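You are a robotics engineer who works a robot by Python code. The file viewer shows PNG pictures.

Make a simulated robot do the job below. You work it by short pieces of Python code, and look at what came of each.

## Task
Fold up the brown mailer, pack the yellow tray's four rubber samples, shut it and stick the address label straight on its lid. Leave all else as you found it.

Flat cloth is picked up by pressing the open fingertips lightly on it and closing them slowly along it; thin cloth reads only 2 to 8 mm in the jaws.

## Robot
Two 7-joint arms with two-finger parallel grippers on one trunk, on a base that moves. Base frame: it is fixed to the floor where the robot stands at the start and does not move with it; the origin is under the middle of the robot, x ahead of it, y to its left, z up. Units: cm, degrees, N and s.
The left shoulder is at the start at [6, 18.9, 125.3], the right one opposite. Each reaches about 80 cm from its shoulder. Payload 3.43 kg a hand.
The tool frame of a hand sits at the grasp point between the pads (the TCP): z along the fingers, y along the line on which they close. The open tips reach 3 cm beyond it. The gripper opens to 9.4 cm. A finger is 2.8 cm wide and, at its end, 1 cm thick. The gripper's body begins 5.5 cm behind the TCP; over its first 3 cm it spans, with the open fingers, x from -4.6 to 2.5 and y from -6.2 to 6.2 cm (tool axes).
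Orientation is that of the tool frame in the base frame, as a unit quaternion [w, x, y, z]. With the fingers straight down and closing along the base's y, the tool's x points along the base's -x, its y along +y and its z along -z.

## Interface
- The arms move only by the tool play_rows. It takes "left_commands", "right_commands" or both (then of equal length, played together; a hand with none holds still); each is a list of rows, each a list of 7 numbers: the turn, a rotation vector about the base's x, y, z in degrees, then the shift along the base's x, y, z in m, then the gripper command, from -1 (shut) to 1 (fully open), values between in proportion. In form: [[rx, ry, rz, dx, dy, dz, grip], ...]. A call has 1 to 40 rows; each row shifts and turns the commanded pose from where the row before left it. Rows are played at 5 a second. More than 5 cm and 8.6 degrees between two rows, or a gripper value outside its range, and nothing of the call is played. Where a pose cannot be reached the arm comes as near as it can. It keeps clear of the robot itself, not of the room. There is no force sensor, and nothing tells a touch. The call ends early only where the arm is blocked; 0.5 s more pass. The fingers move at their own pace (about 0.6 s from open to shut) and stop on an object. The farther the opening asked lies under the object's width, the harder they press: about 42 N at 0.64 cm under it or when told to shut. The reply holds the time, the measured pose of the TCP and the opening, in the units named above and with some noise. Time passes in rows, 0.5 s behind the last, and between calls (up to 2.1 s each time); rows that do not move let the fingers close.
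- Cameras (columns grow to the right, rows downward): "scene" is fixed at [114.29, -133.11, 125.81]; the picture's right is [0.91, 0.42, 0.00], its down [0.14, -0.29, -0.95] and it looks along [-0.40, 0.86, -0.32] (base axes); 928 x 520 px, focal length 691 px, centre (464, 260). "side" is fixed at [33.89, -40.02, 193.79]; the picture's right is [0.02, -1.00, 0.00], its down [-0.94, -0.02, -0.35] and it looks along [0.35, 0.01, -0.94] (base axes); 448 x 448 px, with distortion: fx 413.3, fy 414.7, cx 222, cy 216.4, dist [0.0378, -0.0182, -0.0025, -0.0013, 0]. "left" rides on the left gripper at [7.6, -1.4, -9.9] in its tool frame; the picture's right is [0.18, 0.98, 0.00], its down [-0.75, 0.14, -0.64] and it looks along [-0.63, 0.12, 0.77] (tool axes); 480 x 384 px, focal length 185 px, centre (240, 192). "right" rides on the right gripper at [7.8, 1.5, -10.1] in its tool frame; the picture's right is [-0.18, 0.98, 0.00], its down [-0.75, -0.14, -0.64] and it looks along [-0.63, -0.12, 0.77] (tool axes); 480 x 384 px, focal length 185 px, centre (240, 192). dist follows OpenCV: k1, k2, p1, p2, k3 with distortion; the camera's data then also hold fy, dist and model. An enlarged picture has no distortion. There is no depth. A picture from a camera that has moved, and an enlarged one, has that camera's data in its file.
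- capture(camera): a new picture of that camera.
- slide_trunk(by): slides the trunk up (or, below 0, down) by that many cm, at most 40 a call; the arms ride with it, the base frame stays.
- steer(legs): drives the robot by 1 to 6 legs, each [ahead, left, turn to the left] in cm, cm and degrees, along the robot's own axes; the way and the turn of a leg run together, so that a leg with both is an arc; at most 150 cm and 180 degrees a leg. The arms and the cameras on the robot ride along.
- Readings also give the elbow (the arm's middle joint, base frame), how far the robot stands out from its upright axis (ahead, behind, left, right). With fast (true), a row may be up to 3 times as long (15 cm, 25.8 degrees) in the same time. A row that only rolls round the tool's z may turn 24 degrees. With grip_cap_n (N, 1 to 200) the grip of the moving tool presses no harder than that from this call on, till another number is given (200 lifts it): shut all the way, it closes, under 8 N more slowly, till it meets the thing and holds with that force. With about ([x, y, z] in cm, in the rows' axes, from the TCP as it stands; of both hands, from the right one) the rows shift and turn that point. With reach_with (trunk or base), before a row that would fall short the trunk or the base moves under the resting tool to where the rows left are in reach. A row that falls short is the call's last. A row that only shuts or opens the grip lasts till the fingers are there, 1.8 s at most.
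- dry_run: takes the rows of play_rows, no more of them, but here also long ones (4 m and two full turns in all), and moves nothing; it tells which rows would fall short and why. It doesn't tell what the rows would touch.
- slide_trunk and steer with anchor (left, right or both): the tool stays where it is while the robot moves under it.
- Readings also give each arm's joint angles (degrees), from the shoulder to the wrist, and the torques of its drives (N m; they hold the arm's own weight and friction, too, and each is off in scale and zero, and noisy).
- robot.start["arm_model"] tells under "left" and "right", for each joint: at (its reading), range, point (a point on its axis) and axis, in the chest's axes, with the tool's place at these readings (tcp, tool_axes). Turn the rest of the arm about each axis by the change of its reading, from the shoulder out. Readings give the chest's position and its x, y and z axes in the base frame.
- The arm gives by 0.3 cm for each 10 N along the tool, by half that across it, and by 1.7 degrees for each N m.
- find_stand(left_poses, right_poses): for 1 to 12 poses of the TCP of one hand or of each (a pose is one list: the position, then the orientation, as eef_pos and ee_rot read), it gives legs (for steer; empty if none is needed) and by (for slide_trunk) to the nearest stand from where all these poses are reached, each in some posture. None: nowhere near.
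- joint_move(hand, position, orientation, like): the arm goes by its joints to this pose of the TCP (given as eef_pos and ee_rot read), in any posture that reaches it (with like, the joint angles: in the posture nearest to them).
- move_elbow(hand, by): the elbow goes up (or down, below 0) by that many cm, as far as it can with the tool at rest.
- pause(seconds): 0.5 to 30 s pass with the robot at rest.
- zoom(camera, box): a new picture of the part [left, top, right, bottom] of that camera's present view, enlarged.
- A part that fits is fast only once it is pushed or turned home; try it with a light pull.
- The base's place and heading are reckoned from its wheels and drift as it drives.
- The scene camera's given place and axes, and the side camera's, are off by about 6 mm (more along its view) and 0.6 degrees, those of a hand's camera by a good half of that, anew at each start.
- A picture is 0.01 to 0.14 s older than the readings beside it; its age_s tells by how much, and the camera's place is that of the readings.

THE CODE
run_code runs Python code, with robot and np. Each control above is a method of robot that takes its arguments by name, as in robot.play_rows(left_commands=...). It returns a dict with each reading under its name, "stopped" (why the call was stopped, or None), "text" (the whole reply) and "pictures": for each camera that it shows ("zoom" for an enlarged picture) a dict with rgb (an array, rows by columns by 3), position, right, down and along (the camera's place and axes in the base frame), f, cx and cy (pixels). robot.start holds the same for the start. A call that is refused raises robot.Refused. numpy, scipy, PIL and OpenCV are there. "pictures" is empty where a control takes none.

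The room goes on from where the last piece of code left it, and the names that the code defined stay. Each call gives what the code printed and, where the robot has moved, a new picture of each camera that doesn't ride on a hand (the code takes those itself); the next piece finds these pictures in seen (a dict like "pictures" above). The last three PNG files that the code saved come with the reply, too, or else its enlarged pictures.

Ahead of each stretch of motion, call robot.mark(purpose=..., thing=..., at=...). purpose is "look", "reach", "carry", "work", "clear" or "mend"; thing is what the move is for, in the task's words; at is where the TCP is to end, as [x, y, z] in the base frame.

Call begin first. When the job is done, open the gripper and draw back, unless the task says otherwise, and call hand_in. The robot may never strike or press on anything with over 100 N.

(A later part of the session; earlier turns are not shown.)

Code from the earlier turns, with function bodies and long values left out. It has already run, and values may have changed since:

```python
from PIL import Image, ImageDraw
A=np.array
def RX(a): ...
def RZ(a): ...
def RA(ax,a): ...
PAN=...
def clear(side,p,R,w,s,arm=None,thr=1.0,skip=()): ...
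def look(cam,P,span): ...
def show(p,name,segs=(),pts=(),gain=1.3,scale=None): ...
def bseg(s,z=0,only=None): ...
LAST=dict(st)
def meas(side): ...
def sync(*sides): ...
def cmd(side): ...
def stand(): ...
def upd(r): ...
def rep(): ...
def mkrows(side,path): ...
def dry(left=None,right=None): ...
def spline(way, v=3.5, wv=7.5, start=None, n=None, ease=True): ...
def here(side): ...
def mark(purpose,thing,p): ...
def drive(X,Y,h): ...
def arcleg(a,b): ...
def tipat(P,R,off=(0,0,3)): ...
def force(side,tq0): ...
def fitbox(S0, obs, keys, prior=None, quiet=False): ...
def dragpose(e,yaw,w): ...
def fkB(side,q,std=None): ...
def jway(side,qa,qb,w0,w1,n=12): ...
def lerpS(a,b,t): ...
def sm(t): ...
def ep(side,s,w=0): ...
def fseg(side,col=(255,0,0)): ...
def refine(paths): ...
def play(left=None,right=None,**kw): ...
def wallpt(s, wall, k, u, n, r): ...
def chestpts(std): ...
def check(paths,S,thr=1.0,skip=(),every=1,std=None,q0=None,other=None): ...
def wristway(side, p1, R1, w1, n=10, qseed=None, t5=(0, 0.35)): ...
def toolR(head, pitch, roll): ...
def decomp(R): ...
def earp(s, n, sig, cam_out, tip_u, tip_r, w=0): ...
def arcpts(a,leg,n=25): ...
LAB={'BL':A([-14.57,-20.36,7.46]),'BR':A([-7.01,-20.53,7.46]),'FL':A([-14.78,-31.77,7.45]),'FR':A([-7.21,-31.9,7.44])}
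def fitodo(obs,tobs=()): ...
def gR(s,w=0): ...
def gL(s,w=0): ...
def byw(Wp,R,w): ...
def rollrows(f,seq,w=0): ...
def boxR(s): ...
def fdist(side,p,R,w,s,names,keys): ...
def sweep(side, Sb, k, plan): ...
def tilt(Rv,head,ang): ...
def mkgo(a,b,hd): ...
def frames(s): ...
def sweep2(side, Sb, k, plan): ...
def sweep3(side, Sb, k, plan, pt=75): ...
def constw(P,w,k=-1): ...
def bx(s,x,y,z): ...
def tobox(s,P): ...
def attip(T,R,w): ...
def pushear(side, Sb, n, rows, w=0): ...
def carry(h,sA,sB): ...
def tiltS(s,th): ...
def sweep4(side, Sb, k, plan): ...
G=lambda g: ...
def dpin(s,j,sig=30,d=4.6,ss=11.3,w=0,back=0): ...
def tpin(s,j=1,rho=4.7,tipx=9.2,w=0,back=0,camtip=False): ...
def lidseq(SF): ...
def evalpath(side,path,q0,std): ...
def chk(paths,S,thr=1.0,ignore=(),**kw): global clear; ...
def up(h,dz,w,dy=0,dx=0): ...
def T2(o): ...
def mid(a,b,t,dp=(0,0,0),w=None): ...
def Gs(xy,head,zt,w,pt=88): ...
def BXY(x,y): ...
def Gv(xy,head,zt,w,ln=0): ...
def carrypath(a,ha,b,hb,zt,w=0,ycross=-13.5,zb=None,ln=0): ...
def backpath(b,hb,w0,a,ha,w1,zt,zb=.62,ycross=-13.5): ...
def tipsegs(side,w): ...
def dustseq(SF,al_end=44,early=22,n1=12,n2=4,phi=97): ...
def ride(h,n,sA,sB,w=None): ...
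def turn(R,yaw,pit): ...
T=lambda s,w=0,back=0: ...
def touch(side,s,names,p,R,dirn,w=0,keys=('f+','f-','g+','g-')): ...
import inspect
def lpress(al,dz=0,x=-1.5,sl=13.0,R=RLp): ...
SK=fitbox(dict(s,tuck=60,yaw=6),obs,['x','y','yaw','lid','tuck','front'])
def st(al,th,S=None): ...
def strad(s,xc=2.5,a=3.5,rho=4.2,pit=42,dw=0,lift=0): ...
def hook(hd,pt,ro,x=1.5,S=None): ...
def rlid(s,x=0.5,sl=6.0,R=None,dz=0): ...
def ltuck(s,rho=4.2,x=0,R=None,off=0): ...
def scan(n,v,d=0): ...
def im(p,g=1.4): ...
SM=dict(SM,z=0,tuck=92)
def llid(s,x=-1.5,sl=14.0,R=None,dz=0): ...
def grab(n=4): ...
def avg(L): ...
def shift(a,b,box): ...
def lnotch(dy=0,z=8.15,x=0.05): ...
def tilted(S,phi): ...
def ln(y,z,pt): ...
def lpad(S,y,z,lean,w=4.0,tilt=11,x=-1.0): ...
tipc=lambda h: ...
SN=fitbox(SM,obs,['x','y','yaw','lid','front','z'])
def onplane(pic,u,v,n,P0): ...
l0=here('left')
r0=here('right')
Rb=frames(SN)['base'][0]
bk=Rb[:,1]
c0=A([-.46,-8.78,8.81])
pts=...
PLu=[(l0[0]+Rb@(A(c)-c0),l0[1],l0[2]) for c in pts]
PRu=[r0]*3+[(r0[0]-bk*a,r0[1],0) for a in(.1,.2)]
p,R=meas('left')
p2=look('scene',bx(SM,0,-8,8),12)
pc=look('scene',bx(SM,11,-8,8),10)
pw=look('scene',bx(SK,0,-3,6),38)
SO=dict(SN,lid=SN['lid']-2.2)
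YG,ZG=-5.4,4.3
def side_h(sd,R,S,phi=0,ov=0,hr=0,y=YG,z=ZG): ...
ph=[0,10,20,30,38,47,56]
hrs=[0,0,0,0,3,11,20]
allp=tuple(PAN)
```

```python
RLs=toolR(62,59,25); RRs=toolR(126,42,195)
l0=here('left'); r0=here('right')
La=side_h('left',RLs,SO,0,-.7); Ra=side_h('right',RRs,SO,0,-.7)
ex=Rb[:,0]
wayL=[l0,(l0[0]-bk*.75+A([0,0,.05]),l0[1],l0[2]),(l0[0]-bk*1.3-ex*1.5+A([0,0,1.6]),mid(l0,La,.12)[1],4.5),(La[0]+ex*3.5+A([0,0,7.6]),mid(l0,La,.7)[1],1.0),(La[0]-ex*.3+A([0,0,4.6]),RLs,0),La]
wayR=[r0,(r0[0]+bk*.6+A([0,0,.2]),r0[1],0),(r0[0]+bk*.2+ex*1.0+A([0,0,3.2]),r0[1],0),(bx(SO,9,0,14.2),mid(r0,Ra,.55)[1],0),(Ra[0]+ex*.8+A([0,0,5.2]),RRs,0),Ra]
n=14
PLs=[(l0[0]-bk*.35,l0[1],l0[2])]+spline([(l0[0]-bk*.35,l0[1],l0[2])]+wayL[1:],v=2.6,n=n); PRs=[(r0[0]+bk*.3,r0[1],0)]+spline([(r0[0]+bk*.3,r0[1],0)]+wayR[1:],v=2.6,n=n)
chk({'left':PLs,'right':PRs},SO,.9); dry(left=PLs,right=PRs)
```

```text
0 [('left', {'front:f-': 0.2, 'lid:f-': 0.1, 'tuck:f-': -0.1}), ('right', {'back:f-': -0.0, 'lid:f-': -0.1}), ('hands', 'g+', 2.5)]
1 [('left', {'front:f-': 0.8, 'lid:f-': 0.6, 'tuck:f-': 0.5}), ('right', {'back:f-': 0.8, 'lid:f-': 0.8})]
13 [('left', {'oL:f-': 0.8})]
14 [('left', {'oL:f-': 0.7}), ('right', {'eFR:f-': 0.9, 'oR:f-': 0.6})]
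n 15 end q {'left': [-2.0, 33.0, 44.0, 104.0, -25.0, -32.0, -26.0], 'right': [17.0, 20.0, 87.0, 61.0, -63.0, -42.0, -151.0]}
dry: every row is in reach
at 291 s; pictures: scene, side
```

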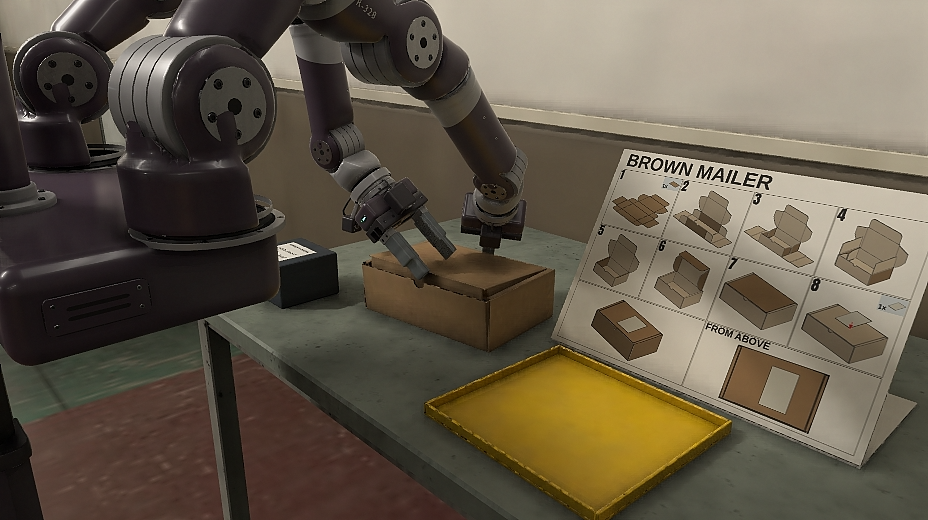

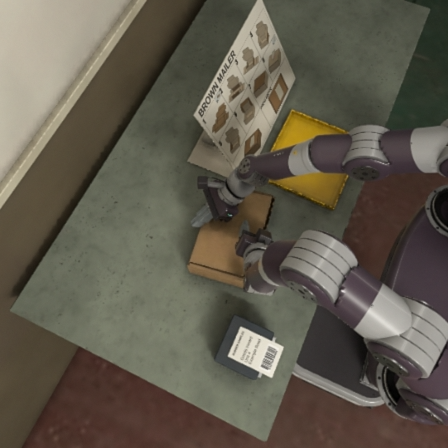

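```python
PLs2=PLs+[side_h('left',RLs,SO,0,o) for o in(-.1,.3,.65)]; PRs2=PRs+[side_h('right',RRs,SO,0,o) for o in(-.2,.1,.3)]
mark('reach','sides of the mailer',PLs2[-1][0])
r=play(left=PLs2,right=PRs2); rep()
for sd,R_,sg in(('left',RLs,-1),('right',RRs,1)):
    p,R=meas(sd); C=A([[a,b,3] for a in(-1.4,1.4) for b in(-1,1)])@R.T+p; C=A([tobox(SO,c) for c in C]); print(sd,C[np.argmin(sg*C[:,0])].round(2))
pw=look('scene',bx(SK,0,-3,6),42); p1=look('side',bx(SM,0,-2,6),40)
show(p1,'z1.png'); show(pw,'z2.png')
```

```text
left tcp [  1.26 -16.81   6.35] err [-0.2   0.1  -0.09] rot err [-0.3  0.4 -0.1] w 0.0 q [ -4.  41.  30. 114. -22. -34. -28.] tq [ -2.86 -13.42  -6.74  -2.41  -0.46  -2.    -0.09]
right tcp [ 30.66 -14.76   5.16] err [0.12 0.05 0.05] rot err [ 0.2 -0.1 -0.1] w 0.01 q [  15.   18.   86.   65.  -59.  -42. -153.] tq [-2.73 -8.75 -5.91 -1.06 -0.96 -1.96 -0.06]
t 294.9 stand [ 13.55 -60.04  90.04  37.11]
left [-12.25  -5.29   4.19]
right [12.53 -5.36  4.35]
at 295 s; pictures: scene, side, z1.png, z2.png
```

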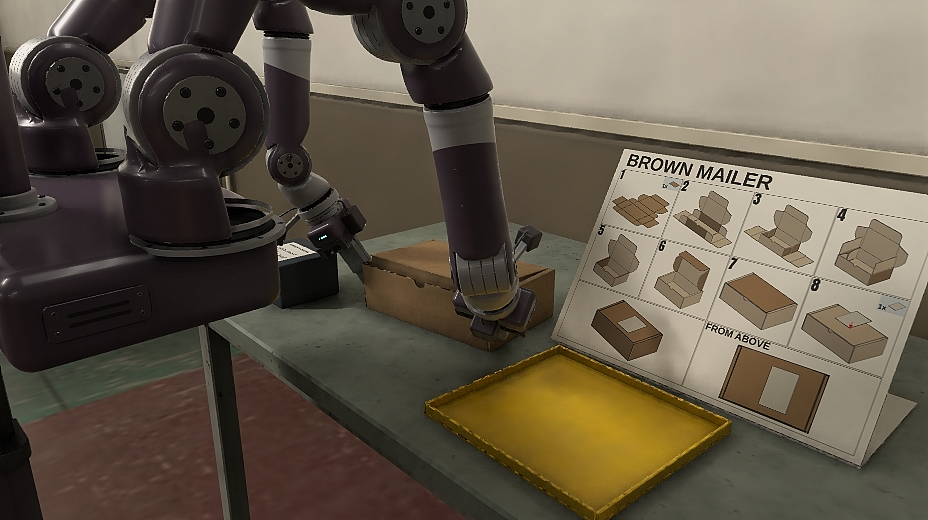

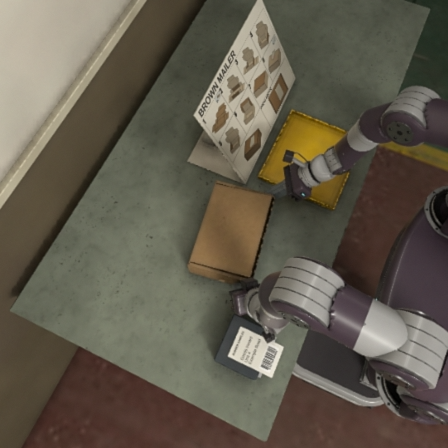

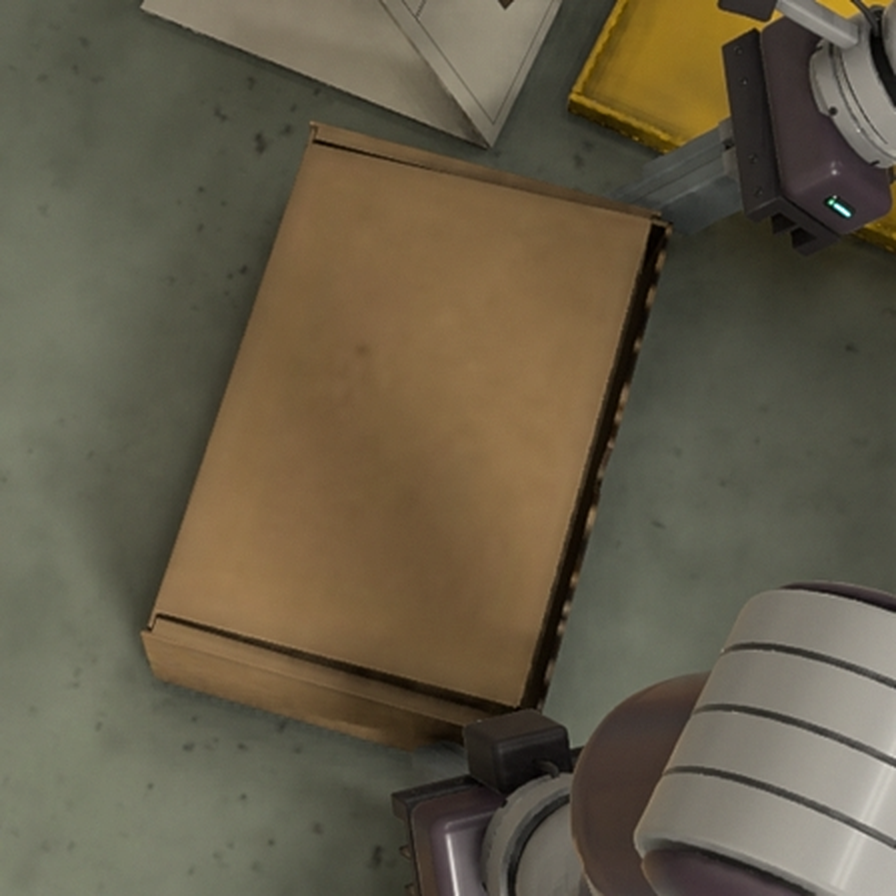

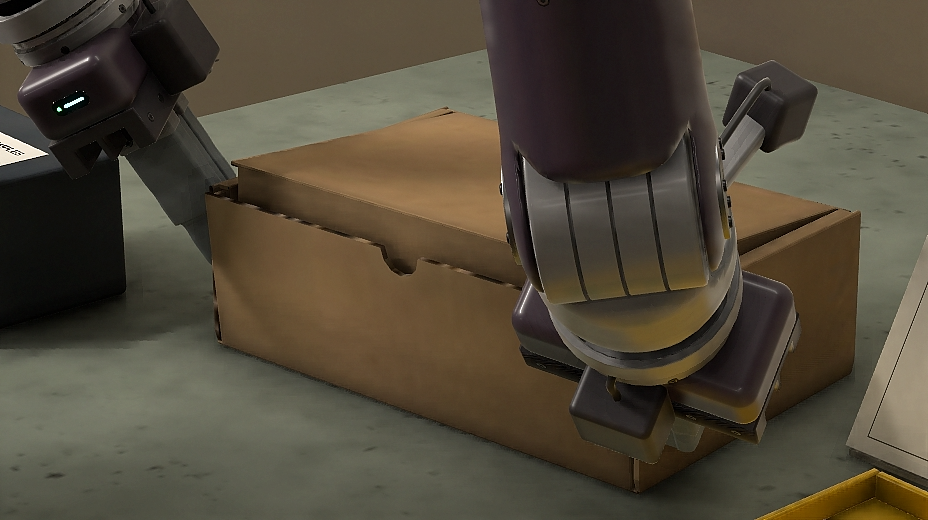

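```python
OVL,OVR=.75,.42
ph=[0,2,6,11,16,21,26,30]
PLt_=[side_h('left',RLs,SO,f,OVL) for f in ph]; PRt_=[side_h('right',RRs,SO,f,OVR) for f in ph]
mark('mend','mailer (tip it so the samples slide back)',PLt_[-1][0])
r=play(left=PLt_,right=PRt_); rep()
pw=look('scene',bx(SK,0,0,9),44); p1=look('side',bx(SM,0,3,8),44)
sg=bseg(tilted(SO,30),z=-.15,only=['lid','front','oL','oR'])
show(p1,'z1.png',sg); show(pw,'z2.png',sg)
```

```text
left tcp [  0.82 -12.94  12.56] err [-0.23  0.   -0.14] rot err [-0.5  0.5  0.2] w 0.0 q [ -2.  35.  20. 115. -35. -22. -15.] tq [ -3.78 -14.12  -7.02  -3.67  -0.15  -2.72  -0.13]
right tcp [ 30.18 -10.8   11.47] err [0.27 0.07 0.1 ] rot err [-0.1 -0.3 -0.3] w 0.01 q [  12.   12.   77.   72.  -66.  -37. -141.] tq [-4.06 -9.24 -8.02 -2.14 -0.9  -2.58 -0.07]
t 297.0 stand [ 13.53 -60.03  90.04  37.11]
at 297 s; pictures: scene, side, z1.png, z2.png
```

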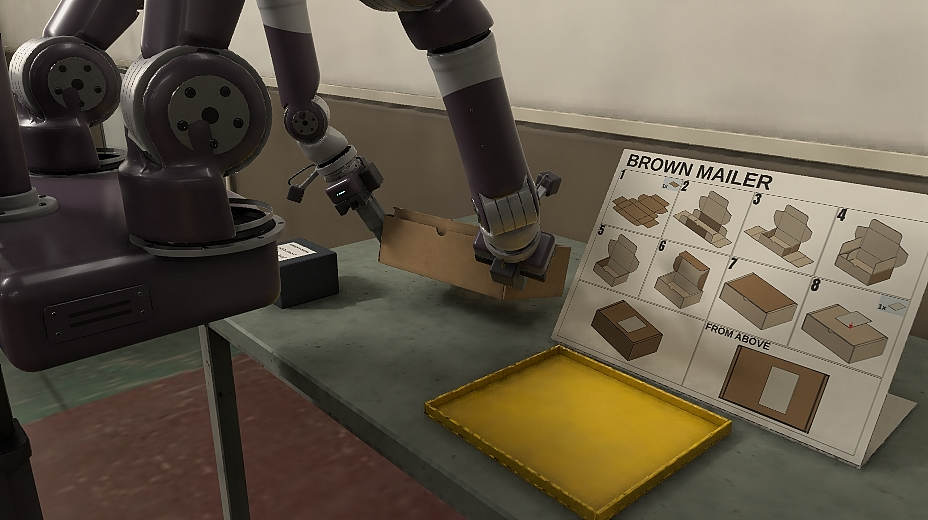

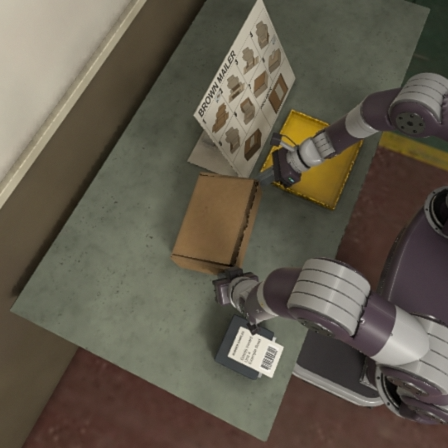

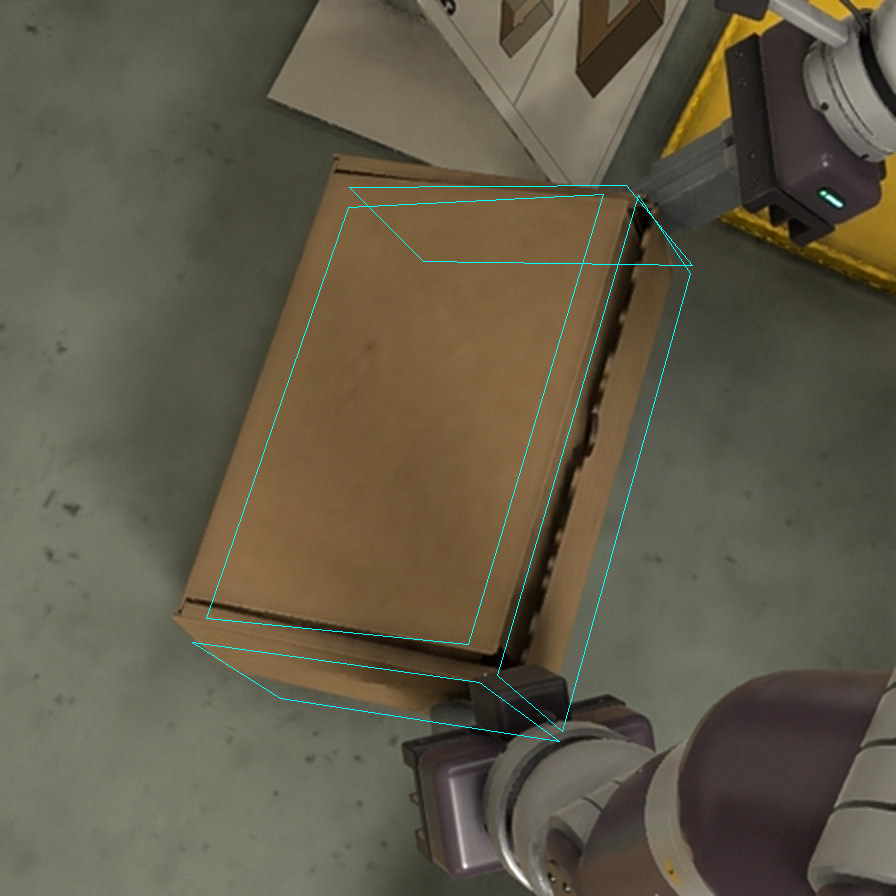

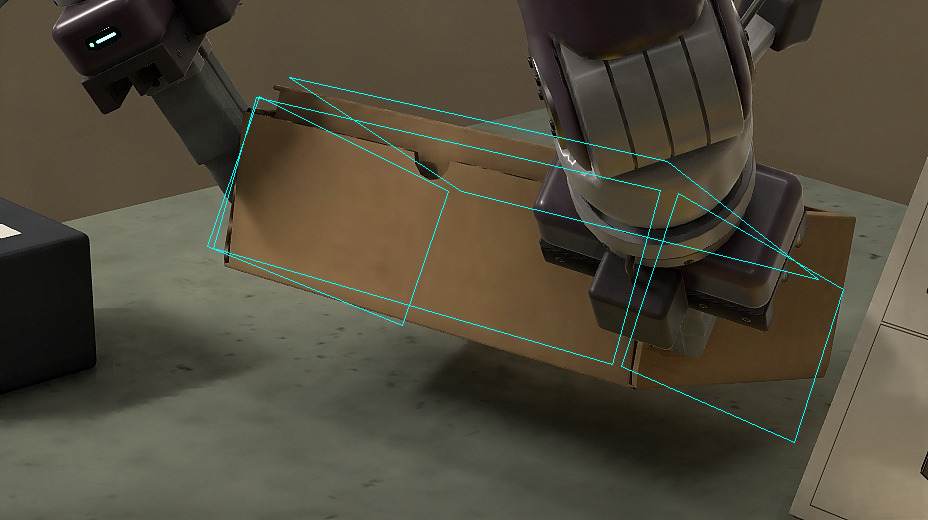

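```python
obs=[(p1,2,{('lid',11.42,31.79,-.15):(628,200),('lid',-11.42,31.79,-.15):(497,656),('lid',-11.42,15.95,-.15):(188,598),('lid',11.42,15.95,-.15):(335,173),('oL',-20.37,8.25,-.15):(173,613)}),
     (pw,1,{('lid',-11.42,31.79,-.15):(275,88),('front',-12.22,-15.85,-.15):(248,114),('front',-12.22,-8.13,-.15):(226,265),('front',12.22,-8.13,-.15):(634,388),('oR',20.37,8.25,-.15):(855,216),('oR',12.53,8.25,-.15):(825,377)})]
SP=fitbox(dict(SO,roll=15,z=3,y=SO['y']+2),obs,['x','y','z','yaw','roll','pitch','lid'])
for sd,R_,sg in(('left',RLs,-1),('right',RRs,1)):
    p,R=meas(sd); C=A([[a,b,3] for a in(-1.4,1.4) for b in(-1,1)])@R.T+p; C=A([tobox(SP,c) for c in C]); print(sd,C[np.argsort(sg*C[:,0])[:2]].round(2).tolist())
ph=[30,30,30,34,39,44,49,53,56]; hrR=[5,11,16,21,26,31,36,40,43]; hrL=[0,0,1,2,3,4,6,7,8]
PLt2=[side_h('left',RLs,SO,f,OVL,h) for f,h in zip(ph,hrL)]; PRt2=[side_h('right',RRs,SO,f,OVR,h) for f,h in zip(ph,hrR)]
chk({'left':PLt2,'right':PRt2},[tilted(SO,f) for f in ph],2.0,skip=allp); dry(left=PLt2,right=PRt2)
print([q.round()[4:].tolist() for q in evalpath('left',PLt2,LAST['left_joint angles'],stand())[2]]); print([q.round()[4:].tolist() for q in evalpath('right',PRt2,LAST['right_joint angles'],stand())[2]])
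```

```text
{'x': 14.88, 'y': -6.2, 'z': 2.66, 'yaw': 7.63, 'roll': 15.23, 'pitch': 0.21, 'lid': 83.4} res [ 0.02  0.05  0.05 -0.21  0.01 -0.18 -0.09  0.04 -0.03  0.26 -0.05 -0.01 -0.19 -0.05  0.15  0.09 -0.27 -0.08  0.1   0.13  0.07 -0.04]
left [[-12.32, -5.43, 4.23], [-13.38, -3.95, 5.07]]
right [[12.46, -5.59, 4.53], [12.69, -6.94, 2.09]]
7 [('right', {'card:cam': 1.7})]
8 [('right', {'card:cam': 0.4})]
n 9 end q {'left': [-1.0, 46.0, -2.0, 109.0, -114.0, -16.0, 66.0], 'right': [5.0, 63.0, -10.0, 81.0, -154.0, -53.0, -35.0]}
dry: every row is in reach
[[-35.0, -22.0, -14.0], [-35.0, -22.0, -14.0], [-38.0, -21.0, -11.0], [-45.0, -18.0, -3.0], [-55.0, -16.0, 7.0], [-68.0, -15.0, 19.0], [-89.0, -14.0, 41.0], [-103.0, -15.0, 55.0], [-114.0, -16.0, 66.0]]
[[-77.0, -33.0, -127.0], [-87.0, -30.0, -115.0], [-96.0, -28.0, -106.0], [-106.0, -28.0, -93.0], [-116.0, -28.0, -82.0], [-132.0, -33.0, -63.0], [-144.0, -40.0, -48.0], [-150.0, -47.0, -40.0], [-154.0, -53.0, -35.0]]
at 297 s; pictures: scene, side
```

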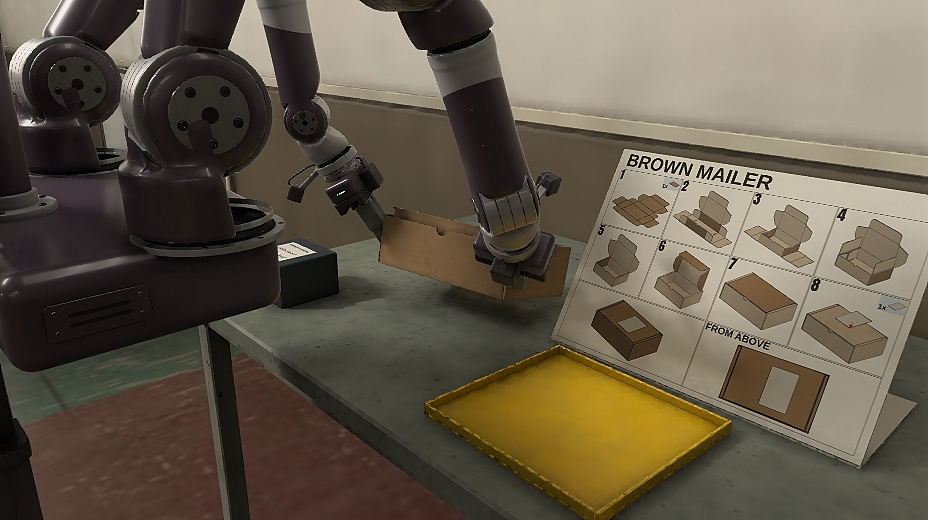

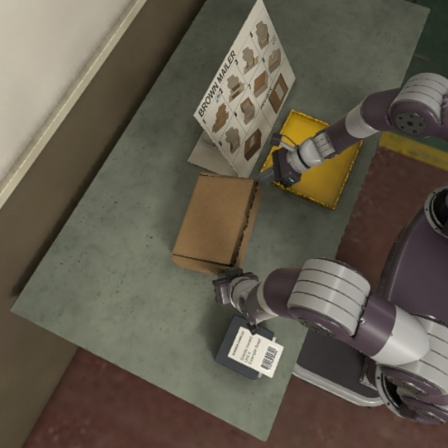

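```python
dys=[0,0,.2,.7,1.5,2.4,3.3,4.0,4.4]; hrL=[0,0,1,2,3,4,5,6,7]
def sh(h,dy,dz=0): return (h[0]-bk*dy+A([0,0,dz]),h[1],h[2])
PLt2=[sh(side_h('left',RLs,SO,f,OVL,h),d,.3) for f,h,d in zip(ph,hrL,dys)]; PRt2=[sh(side_h('right',RRs,SO,f,OVR,h),d,.15) for f,h,d in zip(ph,hrR,dys)]
Ss=[dict(tilted(SO,f),x=SO['x']-bk[0]*d,y=SO['y']-bk[1]*d) for f,d in zip(ph,dys)]
chk({'left':PLt2,'right':PRt2},Ss,2.5,skip=allp); dry(left=PLt2,right=PRt2)
mark('mend','mailer (tip it so the samples slide back)',PLt2[-1][0])
r=play(left=PLt2,right=PRt2); rep()
pw=look('scene',bx(SK,0,0,9),44); p1=look('side',bx(SM,0,3,8),44)
sg=bseg(Ss[-1],z=-.15,only=['lid','front','oL','oR'])
show(p1,'z1.png',sg); show(pw,'z2.png',sg)
```

```text
n 9 end q {'left': [-2.0, 37.0, 7.0, 116.0, -85.0, -14.0, 37.0], 'right': [6.0, 56.0, -10.0, 95.0, -150.0, -46.0, -41.0]}
dry: every row is in reach
left tcp [  0.68 -11.54  16.03] err [-0.19 -0.06 -0.26] rot err [-0.6  0.4  0.1] w 0.0 q [ -2.  42.  -2. 121. -83. -14.  36.] tq [ -2.93 -14.49  -6.75  -4.59   0.3   -3.27  -0.09]
right tcp [29.91 -8.5  16.34] err [ 0.31 -0.08  0.07] rot err [ 0.2 -0.2  0.2] w 0.01 q [   6.   44.   14.   82. -152.  -47.  -40.] tq [ -4.19 -14.56  -8.63  -2.5    1.67  -1.45  -0.15]
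t 299.1 stand [ 13.54 -59.9   90.04  37.12]
at 299 s; pictures: scene, side, z1.png, z2.png
```

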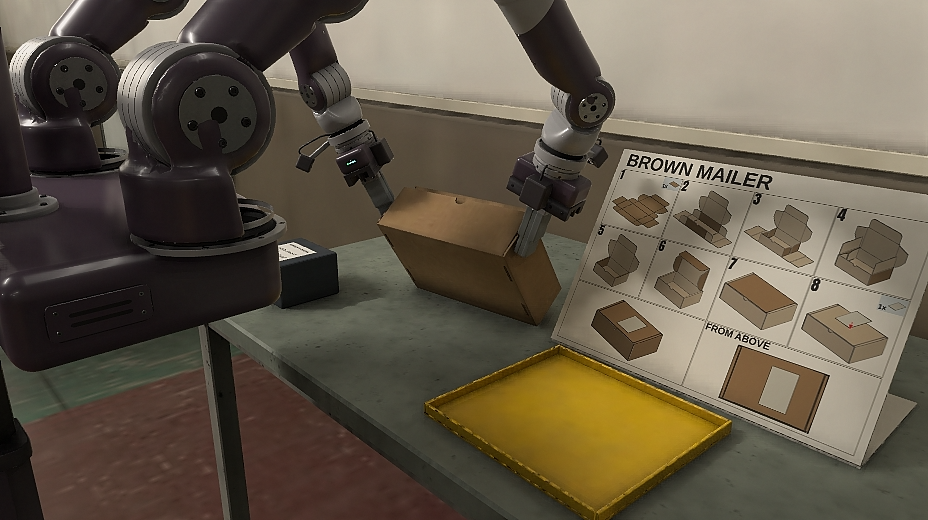

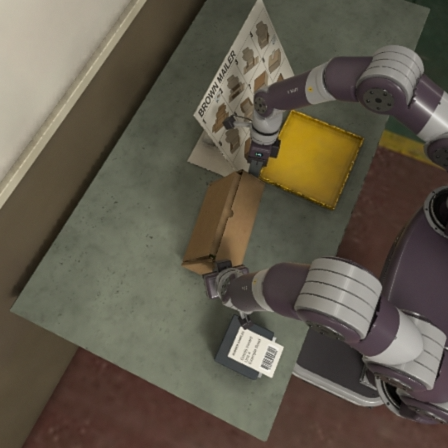

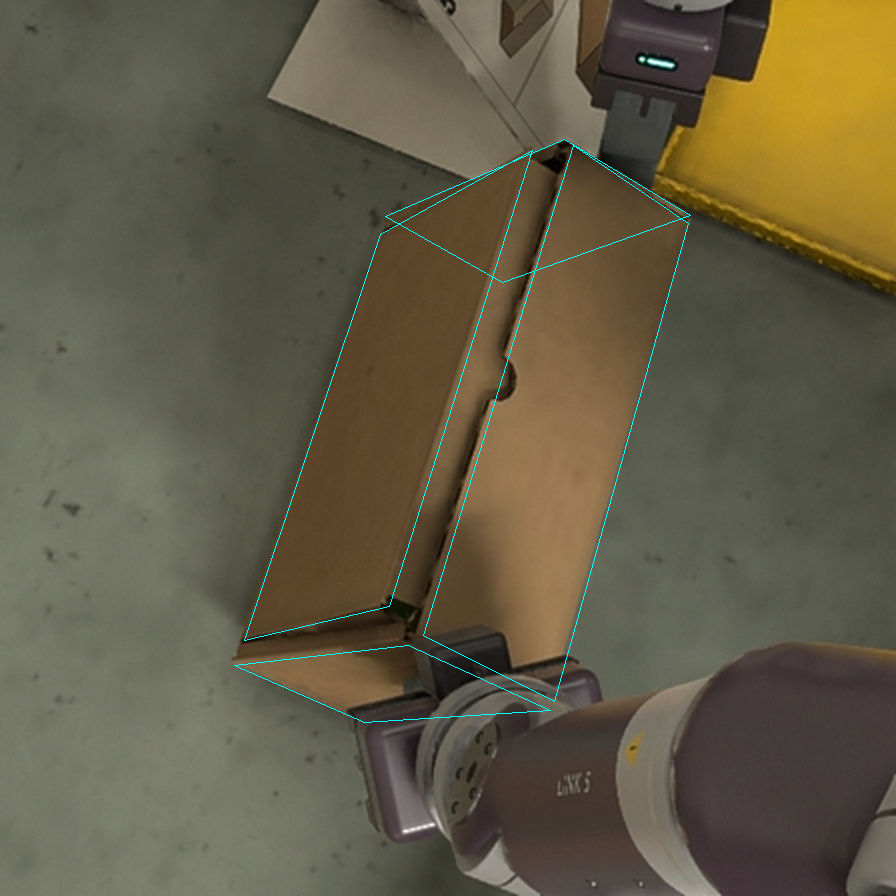

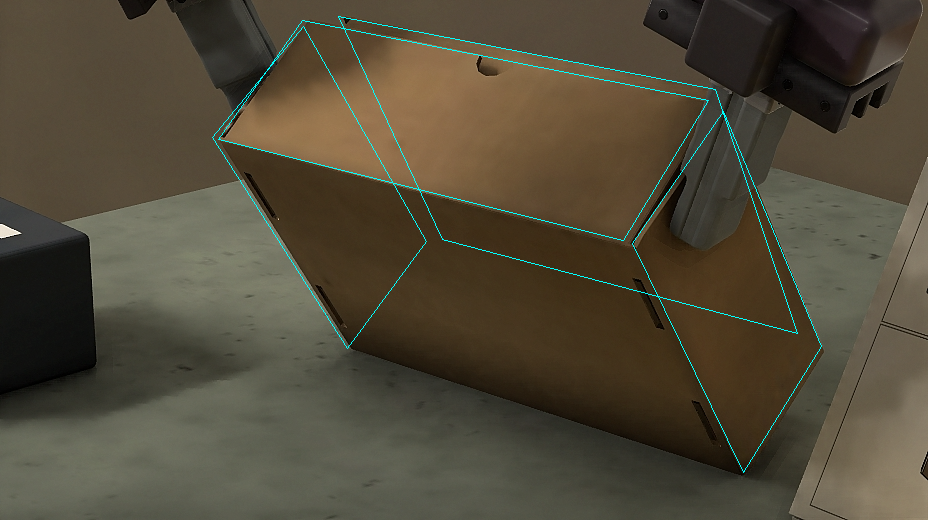

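```python
St=Ss[-1]; Rb2,tb2=frames(St)['base']
pg=look('side',bx(St,-11.3,-7.8,8.3),10); show(pg,'z0.png',gain=2.0)
for uv in((398,604),(405,612),(415,620)):
    for z in(1.5,): print(tobox(St,onplane(p1,uv[0]/2,uv[1]/2,Rb2[:,2],bx(St,0,0,z))).round(1))
W_=Image.new('RGB',(1856,520))
W_.paste(im(look('scene',bx(St,11.9,0,0),14),3.5),(0,0)); W_.paste(im(look('scene',bx(St,-11.9,0,0),14),3.5),(928,0)); W_.save('z1.png')
```

```text
[-6.9  6.1  1.5]
[-7.4  5.2  1.5]
[-7.9  3.9  1.5]
at 299 s; pictures: z0.png, z1.png
```

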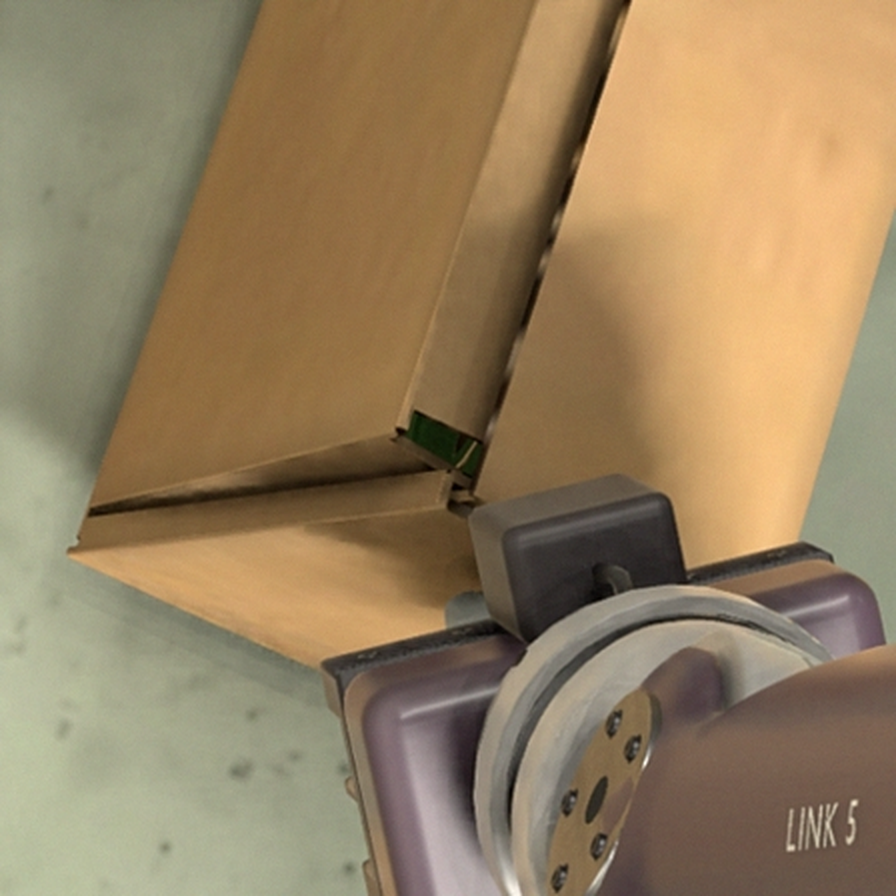

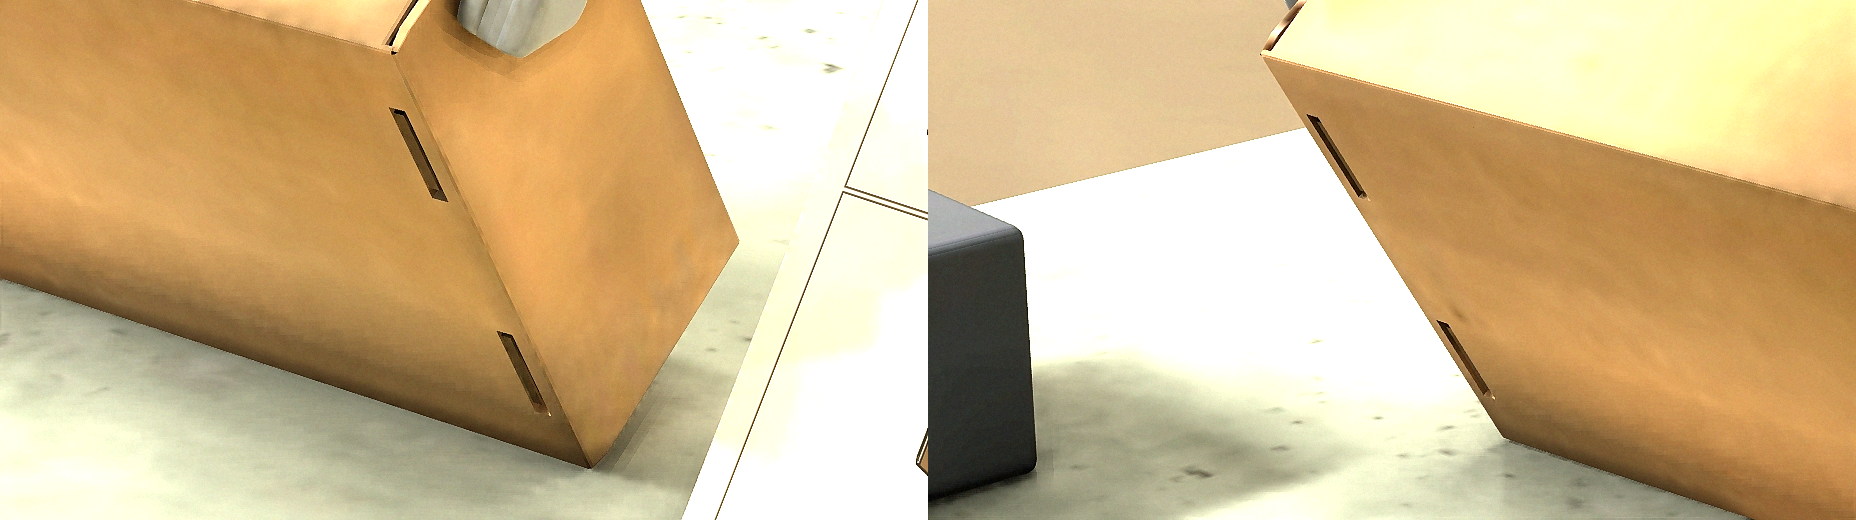

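```python
ph=[53,48,42,35,28,21,14,8,3.5,1,-.3]; hrR=[41,37,32,27,22,17,12,7,3,1,0]; hrL=[6,4,2,1,0,0,0,0,0,0,0]; dys=[4.4,4.4,4.4,4.2,3.3,2.2,1.2,.5,.2,.2,.2]
PLd_=[sh(side_h('left',RLs,SO,f,OVL,h),d,.15) for f,h,d in zip(ph,hrL,dys)]; PRd_=[sh(side_h('right',RRs,SO,f,OVR,h),d,0) for f,h,d in zip(ph,hrR,dys)]
Ss=[dict(tilted(SO,f),x=SO['x']-bk[0]*d,y=SO['y']-bk[1]*d) for f,d in zip(ph,dys)]
chk({'left':PLd_,'right':PRd_},Ss,2.0,skip=allp); dry(left=PLd_,right=PRd_)
mark('carry','mailer',PLd_[-1][0])
r=play(left=PLd_,right=PRd_); rep()
pw=look('scene',bx(SK,0,-3,6),42); p1=look('side',bx(SM,0,-2,6),40)
sg=bseg(dict(Ss[-1],roll=0),z=-.15,only=['lid','front','oL','oR'])
show(p1,'z1.png',sg); show(pw,'z2.png',sg)
```

```text
9 [('left', {'disp:cam': 1.5, 'label:cam': 1.7})]
10 [('left', {'disp:cam': 1.2, 'label:cam': 1.4}), ('right', {'table': 1.8})]
n 11 end q {'left': [-5.0, 31.0, 45.0, 105.0, -23.0, -32.0, -26.0], 'right': [15.0, 18.0, 88.0, 64.0, -60.0, -42.0, -153.0]}
dry: every row is in reach
left tcp [  1.39 -17.06   6.28] err [-0.2   0.06 -0.23] rot err [-0.7  0.4  0.1] w 0.0 q [ -4.  43.  26. 116. -21. -35. -29.] tq [ -3.53 -13.81  -6.83  -2.08  -0.7   -1.84  -0.11]
right tcp [ 30.7  -14.96   5.17] err [0.25 0.08 0.13] rot err [ 0.2  0.  -0.2] w 0.01 q [  15.   19.   85.   66.  -58.  -43. -154.] tq [-4.23 -9.16 -5.72 -0.44 -1.28 -2.32 -0.06]
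t 301.7 stand [ 13.46 -59.99  90.04  37.3 ]
at 302 s; pictures: scene, side, z1.png, z2.png
```

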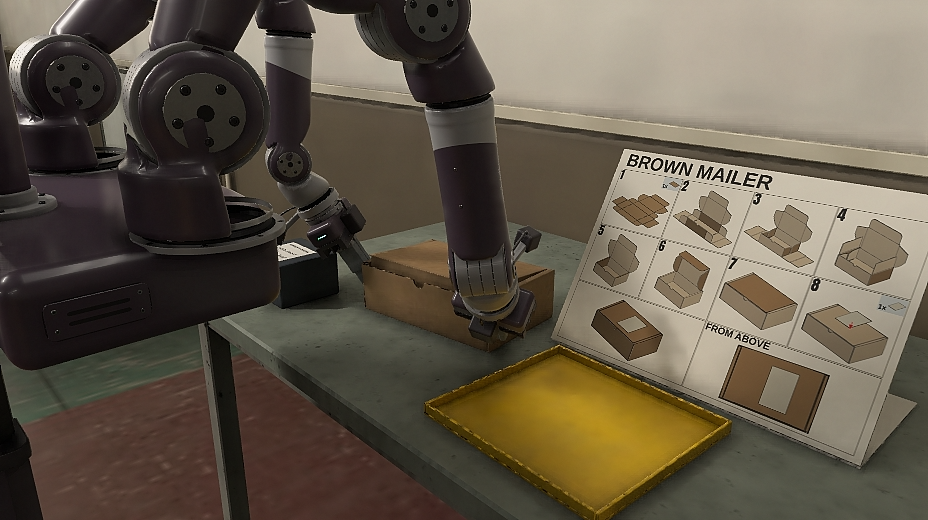

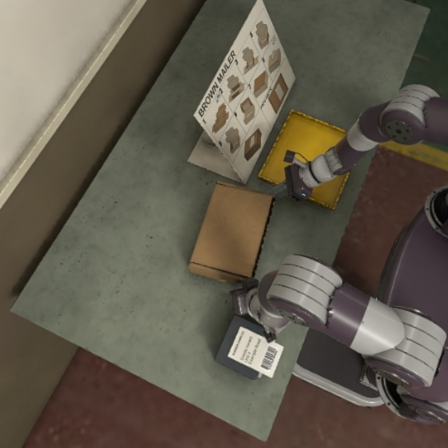

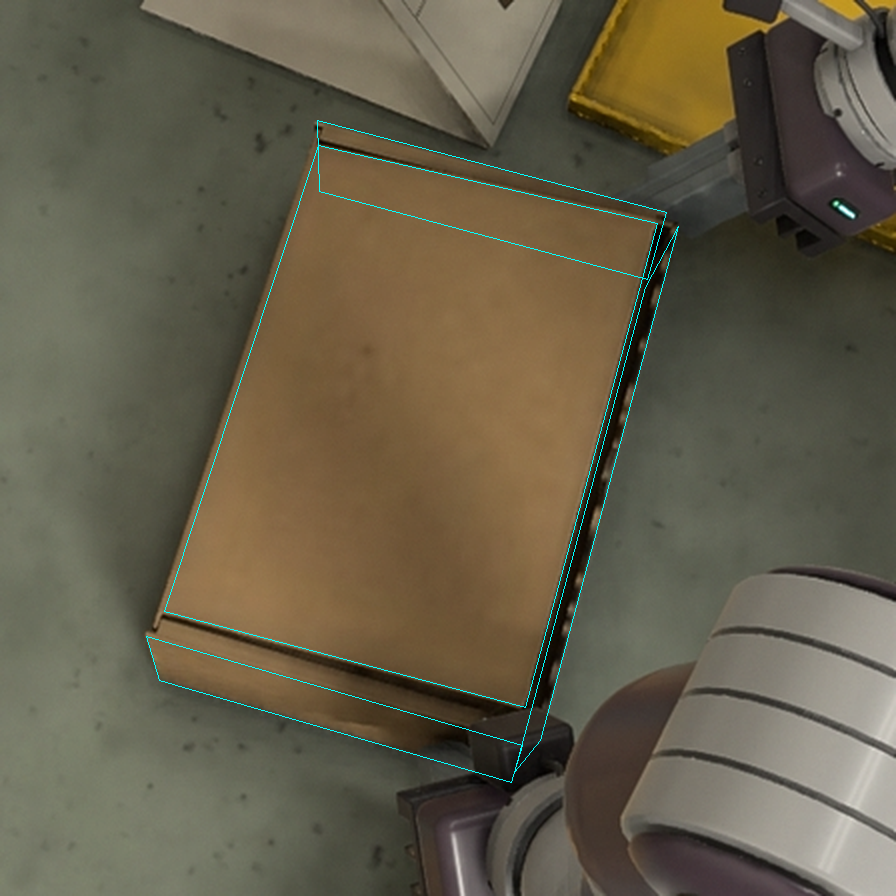

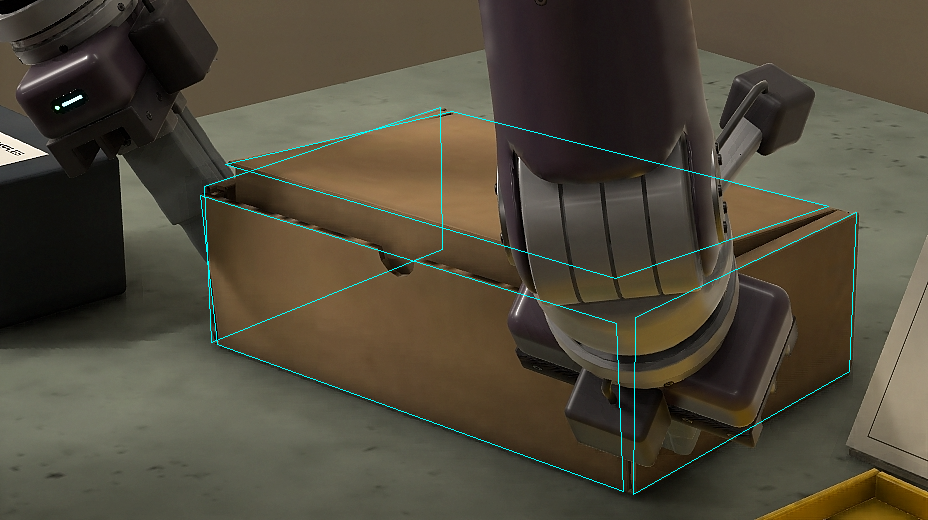

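```python
SQ=dict(SO,x=SO['x']+.0,y=SO['y']-.12)
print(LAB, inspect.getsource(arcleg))
lc=A(LAB).reshape(-1,3) if not isinstance(LAB,dict) else A(list(LAB.values())); print(lc)
def labelposes(ro,hd=0):
    Rg=toolR(89+hd,0,ro); g=attip([-11.0,-30.05,7.45],Rg,2.0); pre=(g[0]-4*Rg[:,2],Rg,2.0); upp=(g[0]+A([0,-1,5]),Rg,0)
    Rp=RZ(SQ['yaw']+1)@RX(-8)@Rg; pl=attip(bx(SQ,0,-4.05,9.5),Rp,0)
    return [pre,g,upp,mid(upp,pl,.5,dp=(0,0,2)),pl]
RRp=toolR(125,42,190); Sc=dict(SQ,lid=180-SQ['back'])
rp=[rlid(Sc,x=0,sl=s_,R=RRp) for s_ in(3.0,8,13)]
for ro in (90,-90):
  for sx,sy,sz in ((13.5,-79,37.3),(13.5,-75,37.3),(13.5,-72,37.3),(18,-72,37.3),(20,-68,37.3),(13.5,-72,44),(13.5,-68,44),(13.5,-60,48),(8,-76,37.3)):
    std=(sx,sy,90,sz); L_=labelposes(ro); q0=[10,40,30,110,-20,-70,-ro]
    e=evalpath('left',L_,q0,std); e2=evalpath('right',rp,LAST['right_joint angles'],std)
    print(ro,std,e[:2],e[2][0].round(),e[2][-1].round(),'R',e2[:2],e2[2][0].round()[3:6])
```

```text
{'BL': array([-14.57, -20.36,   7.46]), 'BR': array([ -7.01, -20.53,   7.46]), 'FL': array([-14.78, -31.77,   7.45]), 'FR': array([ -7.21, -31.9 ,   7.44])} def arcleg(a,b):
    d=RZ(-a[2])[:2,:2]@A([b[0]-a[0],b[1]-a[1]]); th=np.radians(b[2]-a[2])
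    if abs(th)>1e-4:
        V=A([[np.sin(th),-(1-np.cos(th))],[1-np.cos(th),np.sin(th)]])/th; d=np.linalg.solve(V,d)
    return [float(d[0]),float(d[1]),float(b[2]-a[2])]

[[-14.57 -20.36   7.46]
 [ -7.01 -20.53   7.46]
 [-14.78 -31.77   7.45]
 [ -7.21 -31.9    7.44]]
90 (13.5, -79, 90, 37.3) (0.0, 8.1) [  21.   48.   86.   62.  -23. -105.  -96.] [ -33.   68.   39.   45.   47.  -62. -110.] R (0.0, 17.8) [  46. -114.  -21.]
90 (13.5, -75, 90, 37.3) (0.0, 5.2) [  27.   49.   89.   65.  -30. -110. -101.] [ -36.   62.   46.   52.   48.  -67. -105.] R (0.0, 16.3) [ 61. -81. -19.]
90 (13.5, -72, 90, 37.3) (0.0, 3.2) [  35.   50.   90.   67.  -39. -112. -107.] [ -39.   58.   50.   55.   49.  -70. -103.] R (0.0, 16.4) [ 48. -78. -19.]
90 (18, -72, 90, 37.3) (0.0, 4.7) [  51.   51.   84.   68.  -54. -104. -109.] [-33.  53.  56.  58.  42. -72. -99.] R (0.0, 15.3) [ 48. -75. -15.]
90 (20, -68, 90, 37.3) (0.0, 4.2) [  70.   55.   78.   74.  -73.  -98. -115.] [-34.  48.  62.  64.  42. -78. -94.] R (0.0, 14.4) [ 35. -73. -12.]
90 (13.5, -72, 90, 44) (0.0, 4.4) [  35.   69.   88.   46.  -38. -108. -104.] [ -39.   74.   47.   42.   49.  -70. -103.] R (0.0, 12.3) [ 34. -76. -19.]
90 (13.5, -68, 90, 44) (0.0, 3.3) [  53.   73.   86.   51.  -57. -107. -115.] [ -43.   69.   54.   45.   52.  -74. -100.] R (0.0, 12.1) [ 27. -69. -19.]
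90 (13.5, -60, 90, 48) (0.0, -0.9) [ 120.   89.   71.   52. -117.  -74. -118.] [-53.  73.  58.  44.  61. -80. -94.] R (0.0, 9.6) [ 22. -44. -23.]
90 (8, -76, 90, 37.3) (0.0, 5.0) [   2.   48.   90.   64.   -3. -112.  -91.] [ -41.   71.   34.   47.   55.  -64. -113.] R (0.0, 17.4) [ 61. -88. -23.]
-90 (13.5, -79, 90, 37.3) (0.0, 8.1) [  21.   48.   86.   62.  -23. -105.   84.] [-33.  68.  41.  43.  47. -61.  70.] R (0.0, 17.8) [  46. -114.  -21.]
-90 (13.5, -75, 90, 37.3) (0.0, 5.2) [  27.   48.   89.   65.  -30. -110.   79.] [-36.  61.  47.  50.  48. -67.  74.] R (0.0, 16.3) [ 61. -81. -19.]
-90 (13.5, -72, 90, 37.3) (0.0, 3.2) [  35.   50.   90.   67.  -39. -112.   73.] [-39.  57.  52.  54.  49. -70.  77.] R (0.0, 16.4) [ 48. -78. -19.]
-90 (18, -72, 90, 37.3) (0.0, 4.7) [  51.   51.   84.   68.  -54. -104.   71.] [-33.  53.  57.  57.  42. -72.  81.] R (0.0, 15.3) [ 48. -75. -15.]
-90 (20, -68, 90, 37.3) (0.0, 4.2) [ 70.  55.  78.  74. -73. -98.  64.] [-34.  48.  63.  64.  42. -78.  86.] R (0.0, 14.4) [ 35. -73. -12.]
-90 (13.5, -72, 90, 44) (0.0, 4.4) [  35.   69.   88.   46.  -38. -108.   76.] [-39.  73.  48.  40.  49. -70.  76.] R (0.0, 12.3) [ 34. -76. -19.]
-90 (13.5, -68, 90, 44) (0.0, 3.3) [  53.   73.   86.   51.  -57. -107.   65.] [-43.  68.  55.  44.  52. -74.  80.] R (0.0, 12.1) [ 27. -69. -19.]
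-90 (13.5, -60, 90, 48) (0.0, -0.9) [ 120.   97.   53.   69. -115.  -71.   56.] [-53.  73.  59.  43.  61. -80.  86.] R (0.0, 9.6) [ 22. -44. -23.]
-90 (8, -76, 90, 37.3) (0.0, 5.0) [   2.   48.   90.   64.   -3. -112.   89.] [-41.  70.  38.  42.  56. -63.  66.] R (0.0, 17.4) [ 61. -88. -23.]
at 302 s; pictures: none, as the robot has not moved
```

```python
l0=here('left'); r0=here('right'); RRp=toolR(128,42,190)
hT=rlid(SQ,x=.5,sl=13.6,R=RRp); hC=rlid(dict(SQ,lid=180-SQ['back']),x=.5,sl=13.6,R=RRp); print(hT[0],hC[0])
l1=(l0[0]-ex*.55,l0[1],0); r1=(r0[0]+ex*.5,r0[1],0)
wayL=[l1,(l0[0]-ex*1.3+A([0,0,1.5]),l0[1],0),(l0[0]-ex*2.2+A([0,-.5,6]),toolR(68,56,35),.6),(A([-3.5,-19,17]),toolR(76,52,50),1.5)]
wayR=[r1,(r0[0]+ex*1.2+A([0,0,1.5]),r0[1],0),(r0[0]+ex*.3+A([0,0,7.2]),mid(r0,hT,.4)[1],0),(hT[0]+ex*3+A([0,0,2.2]),RRp,0),(hT[0]+A([0,0,.5]),RRp,0)]
PLr=[l1]+spline(wayL,v=2.2); PRr_=[r1]+spline(wayR,v=3.0)+[(hT[0]+(hC[0]-hT[0])*t,RRp,0) for t in(0,.35,.7,1.0)]+[(hC[0]+A([0,0,-.3]),RRp,0)]*2
chk({'left':PLr,'right':PRr_},SQ,.9); dry(left=PLr,right=PRr_)
```

```text
[ 16.5  -15.86  12.3 ] [ 16.5  -15.91  11.27]
0 [('left', {'eFL:f-': 0.1, 'dL:f-': 0.8, 'oL:f-': -0.1, 'sL:g-': 0.5, 'iL:f-': 0.4}), ('right', {'front:f-': 0.8, 'eFR:f-': 0.3, 'oR:f-': 0.0, 'iR:f-': 0.6})]
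1 [('left', {'eFL:f-': 0.6, 'oL:f-': 0.3, 'sL:g-': 0.7, 'iL:f-': 0.9}), ('right', {'oR:f-': 0.7})]
2 [('left', {'oL:f-': 0.8}), ('right', {'eFR:f-': 0.9, 'oR:f-': 0.5, 'sR:f-': 0.5})]
9 [('right', {'lid:f+': 0.5})]
10 [('right', {'lid:f+': -0.0})]
11 [('right', {'lid:f+': -0.2, 'tuck:f-': 0.8})]
12 [('right', {'lid:f+': -0.4, 'tuck:f-': 0.5})]
13 [('right', {'lid:f-': -0.5, 'tuck:f-': 0.3})]
14 [('right', {'lid:f-': -0.6, 'tuck:f-': 0.1})]
n 16 end q {'left': [2.0, 11.0, 42.0, 124.0, -18.0, -34.0, -48.0], 'right': [-13.0, 1.0, 90.0, 73.0, -34.0, -34.0, -158.0]}
dry: every row is in reach
at 302 s; pictures: scene, side
```

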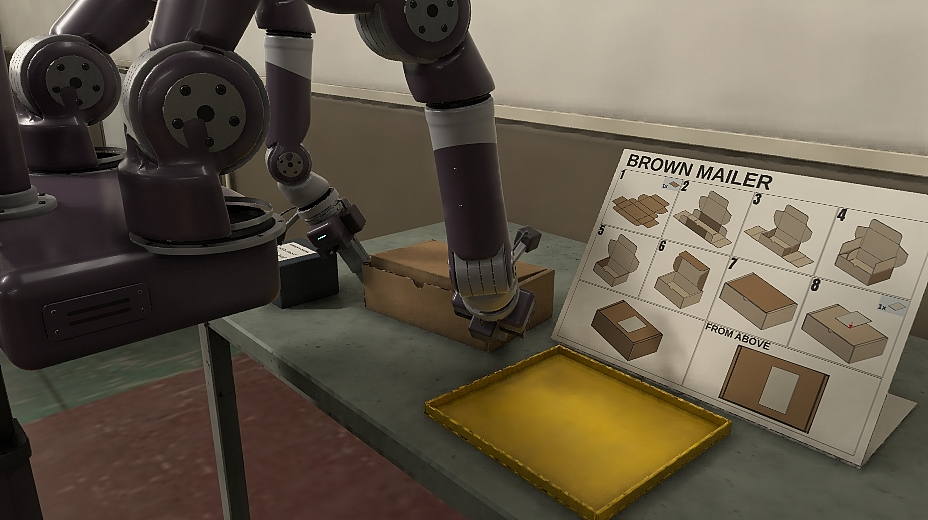

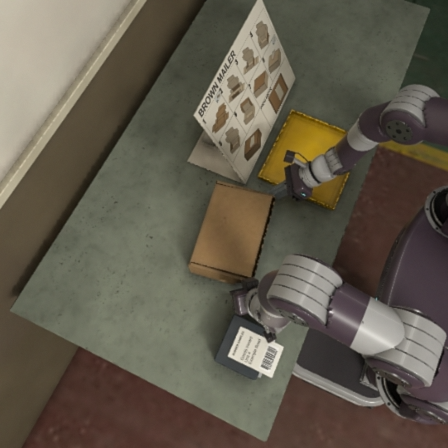

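```python
l1=(l0[0]-ex*.8,l0[1],0); r1=(r0[0]+ex*.75,r0[1],0)
wayL[0]=l1; wayR[0]=r1; wayL[1]=(l0[0]-ex*1.5+A([0,0,1.8]),l0[1],0); wayR[1]=(r0[0]+ex*1.5+A([0,0,1.8]),r0[1],0); wayR[2]=(r0[0]+ex*.7+A([0,0,7.4]),mid(r0,hT,.4)[1],0)
PLr=[l1]+spline(wayL,v=2.2); PRr_=[r1]+spline(wayR,v=3.0)+[(hT[0]+(hC[0]-hT[0])*t,RRp,0) for t in(0,.35,.7,1.0)]+[(hC[0]+A([0,0,-.3]),RRp,0)]*2
mark('work','lid of the mailer',PRr_[-1][0])
r=play(left=PLr,right=PRr_); rep()
pw=look('scene',bx(SK,0,-3,6),38); p1=look('side',bx(SM,0,0,8),36)
show(p1,'z1.png'); show(pw,'z2.png'); show(look('scene',bx(SQ,-11,-8,8),10),'z0.png',gain=1.8)
```

```text
left tcp [ -3.52 -18.97  16.93] err [-0.02  0.03 -0.07] rot err [-0.3 -0.2  0. ] w 1.47 q [  3.  21.  28. 132. -17. -39. -50.] tq [ -0.63 -10.06  -5.44  -1.83   0.22  -1.08  -0.1 ]
right tcp [ 16.4  -15.86  11.09] err [-0.1   0.05  0.12] rot err [-0.2  0.   0.4] w 0.01 q [ -14.    3.   88.   74.  -34.  -34. -158.] tq [ 0.14 -8.34 -8.2  -2.21  0.14 -0.53  0.02]
t 305.0 stand [ 13.44 -60.17  90.04  37.63]
at 305 s; pictures: scene, side, z1.png, z2.png, z0.png
```

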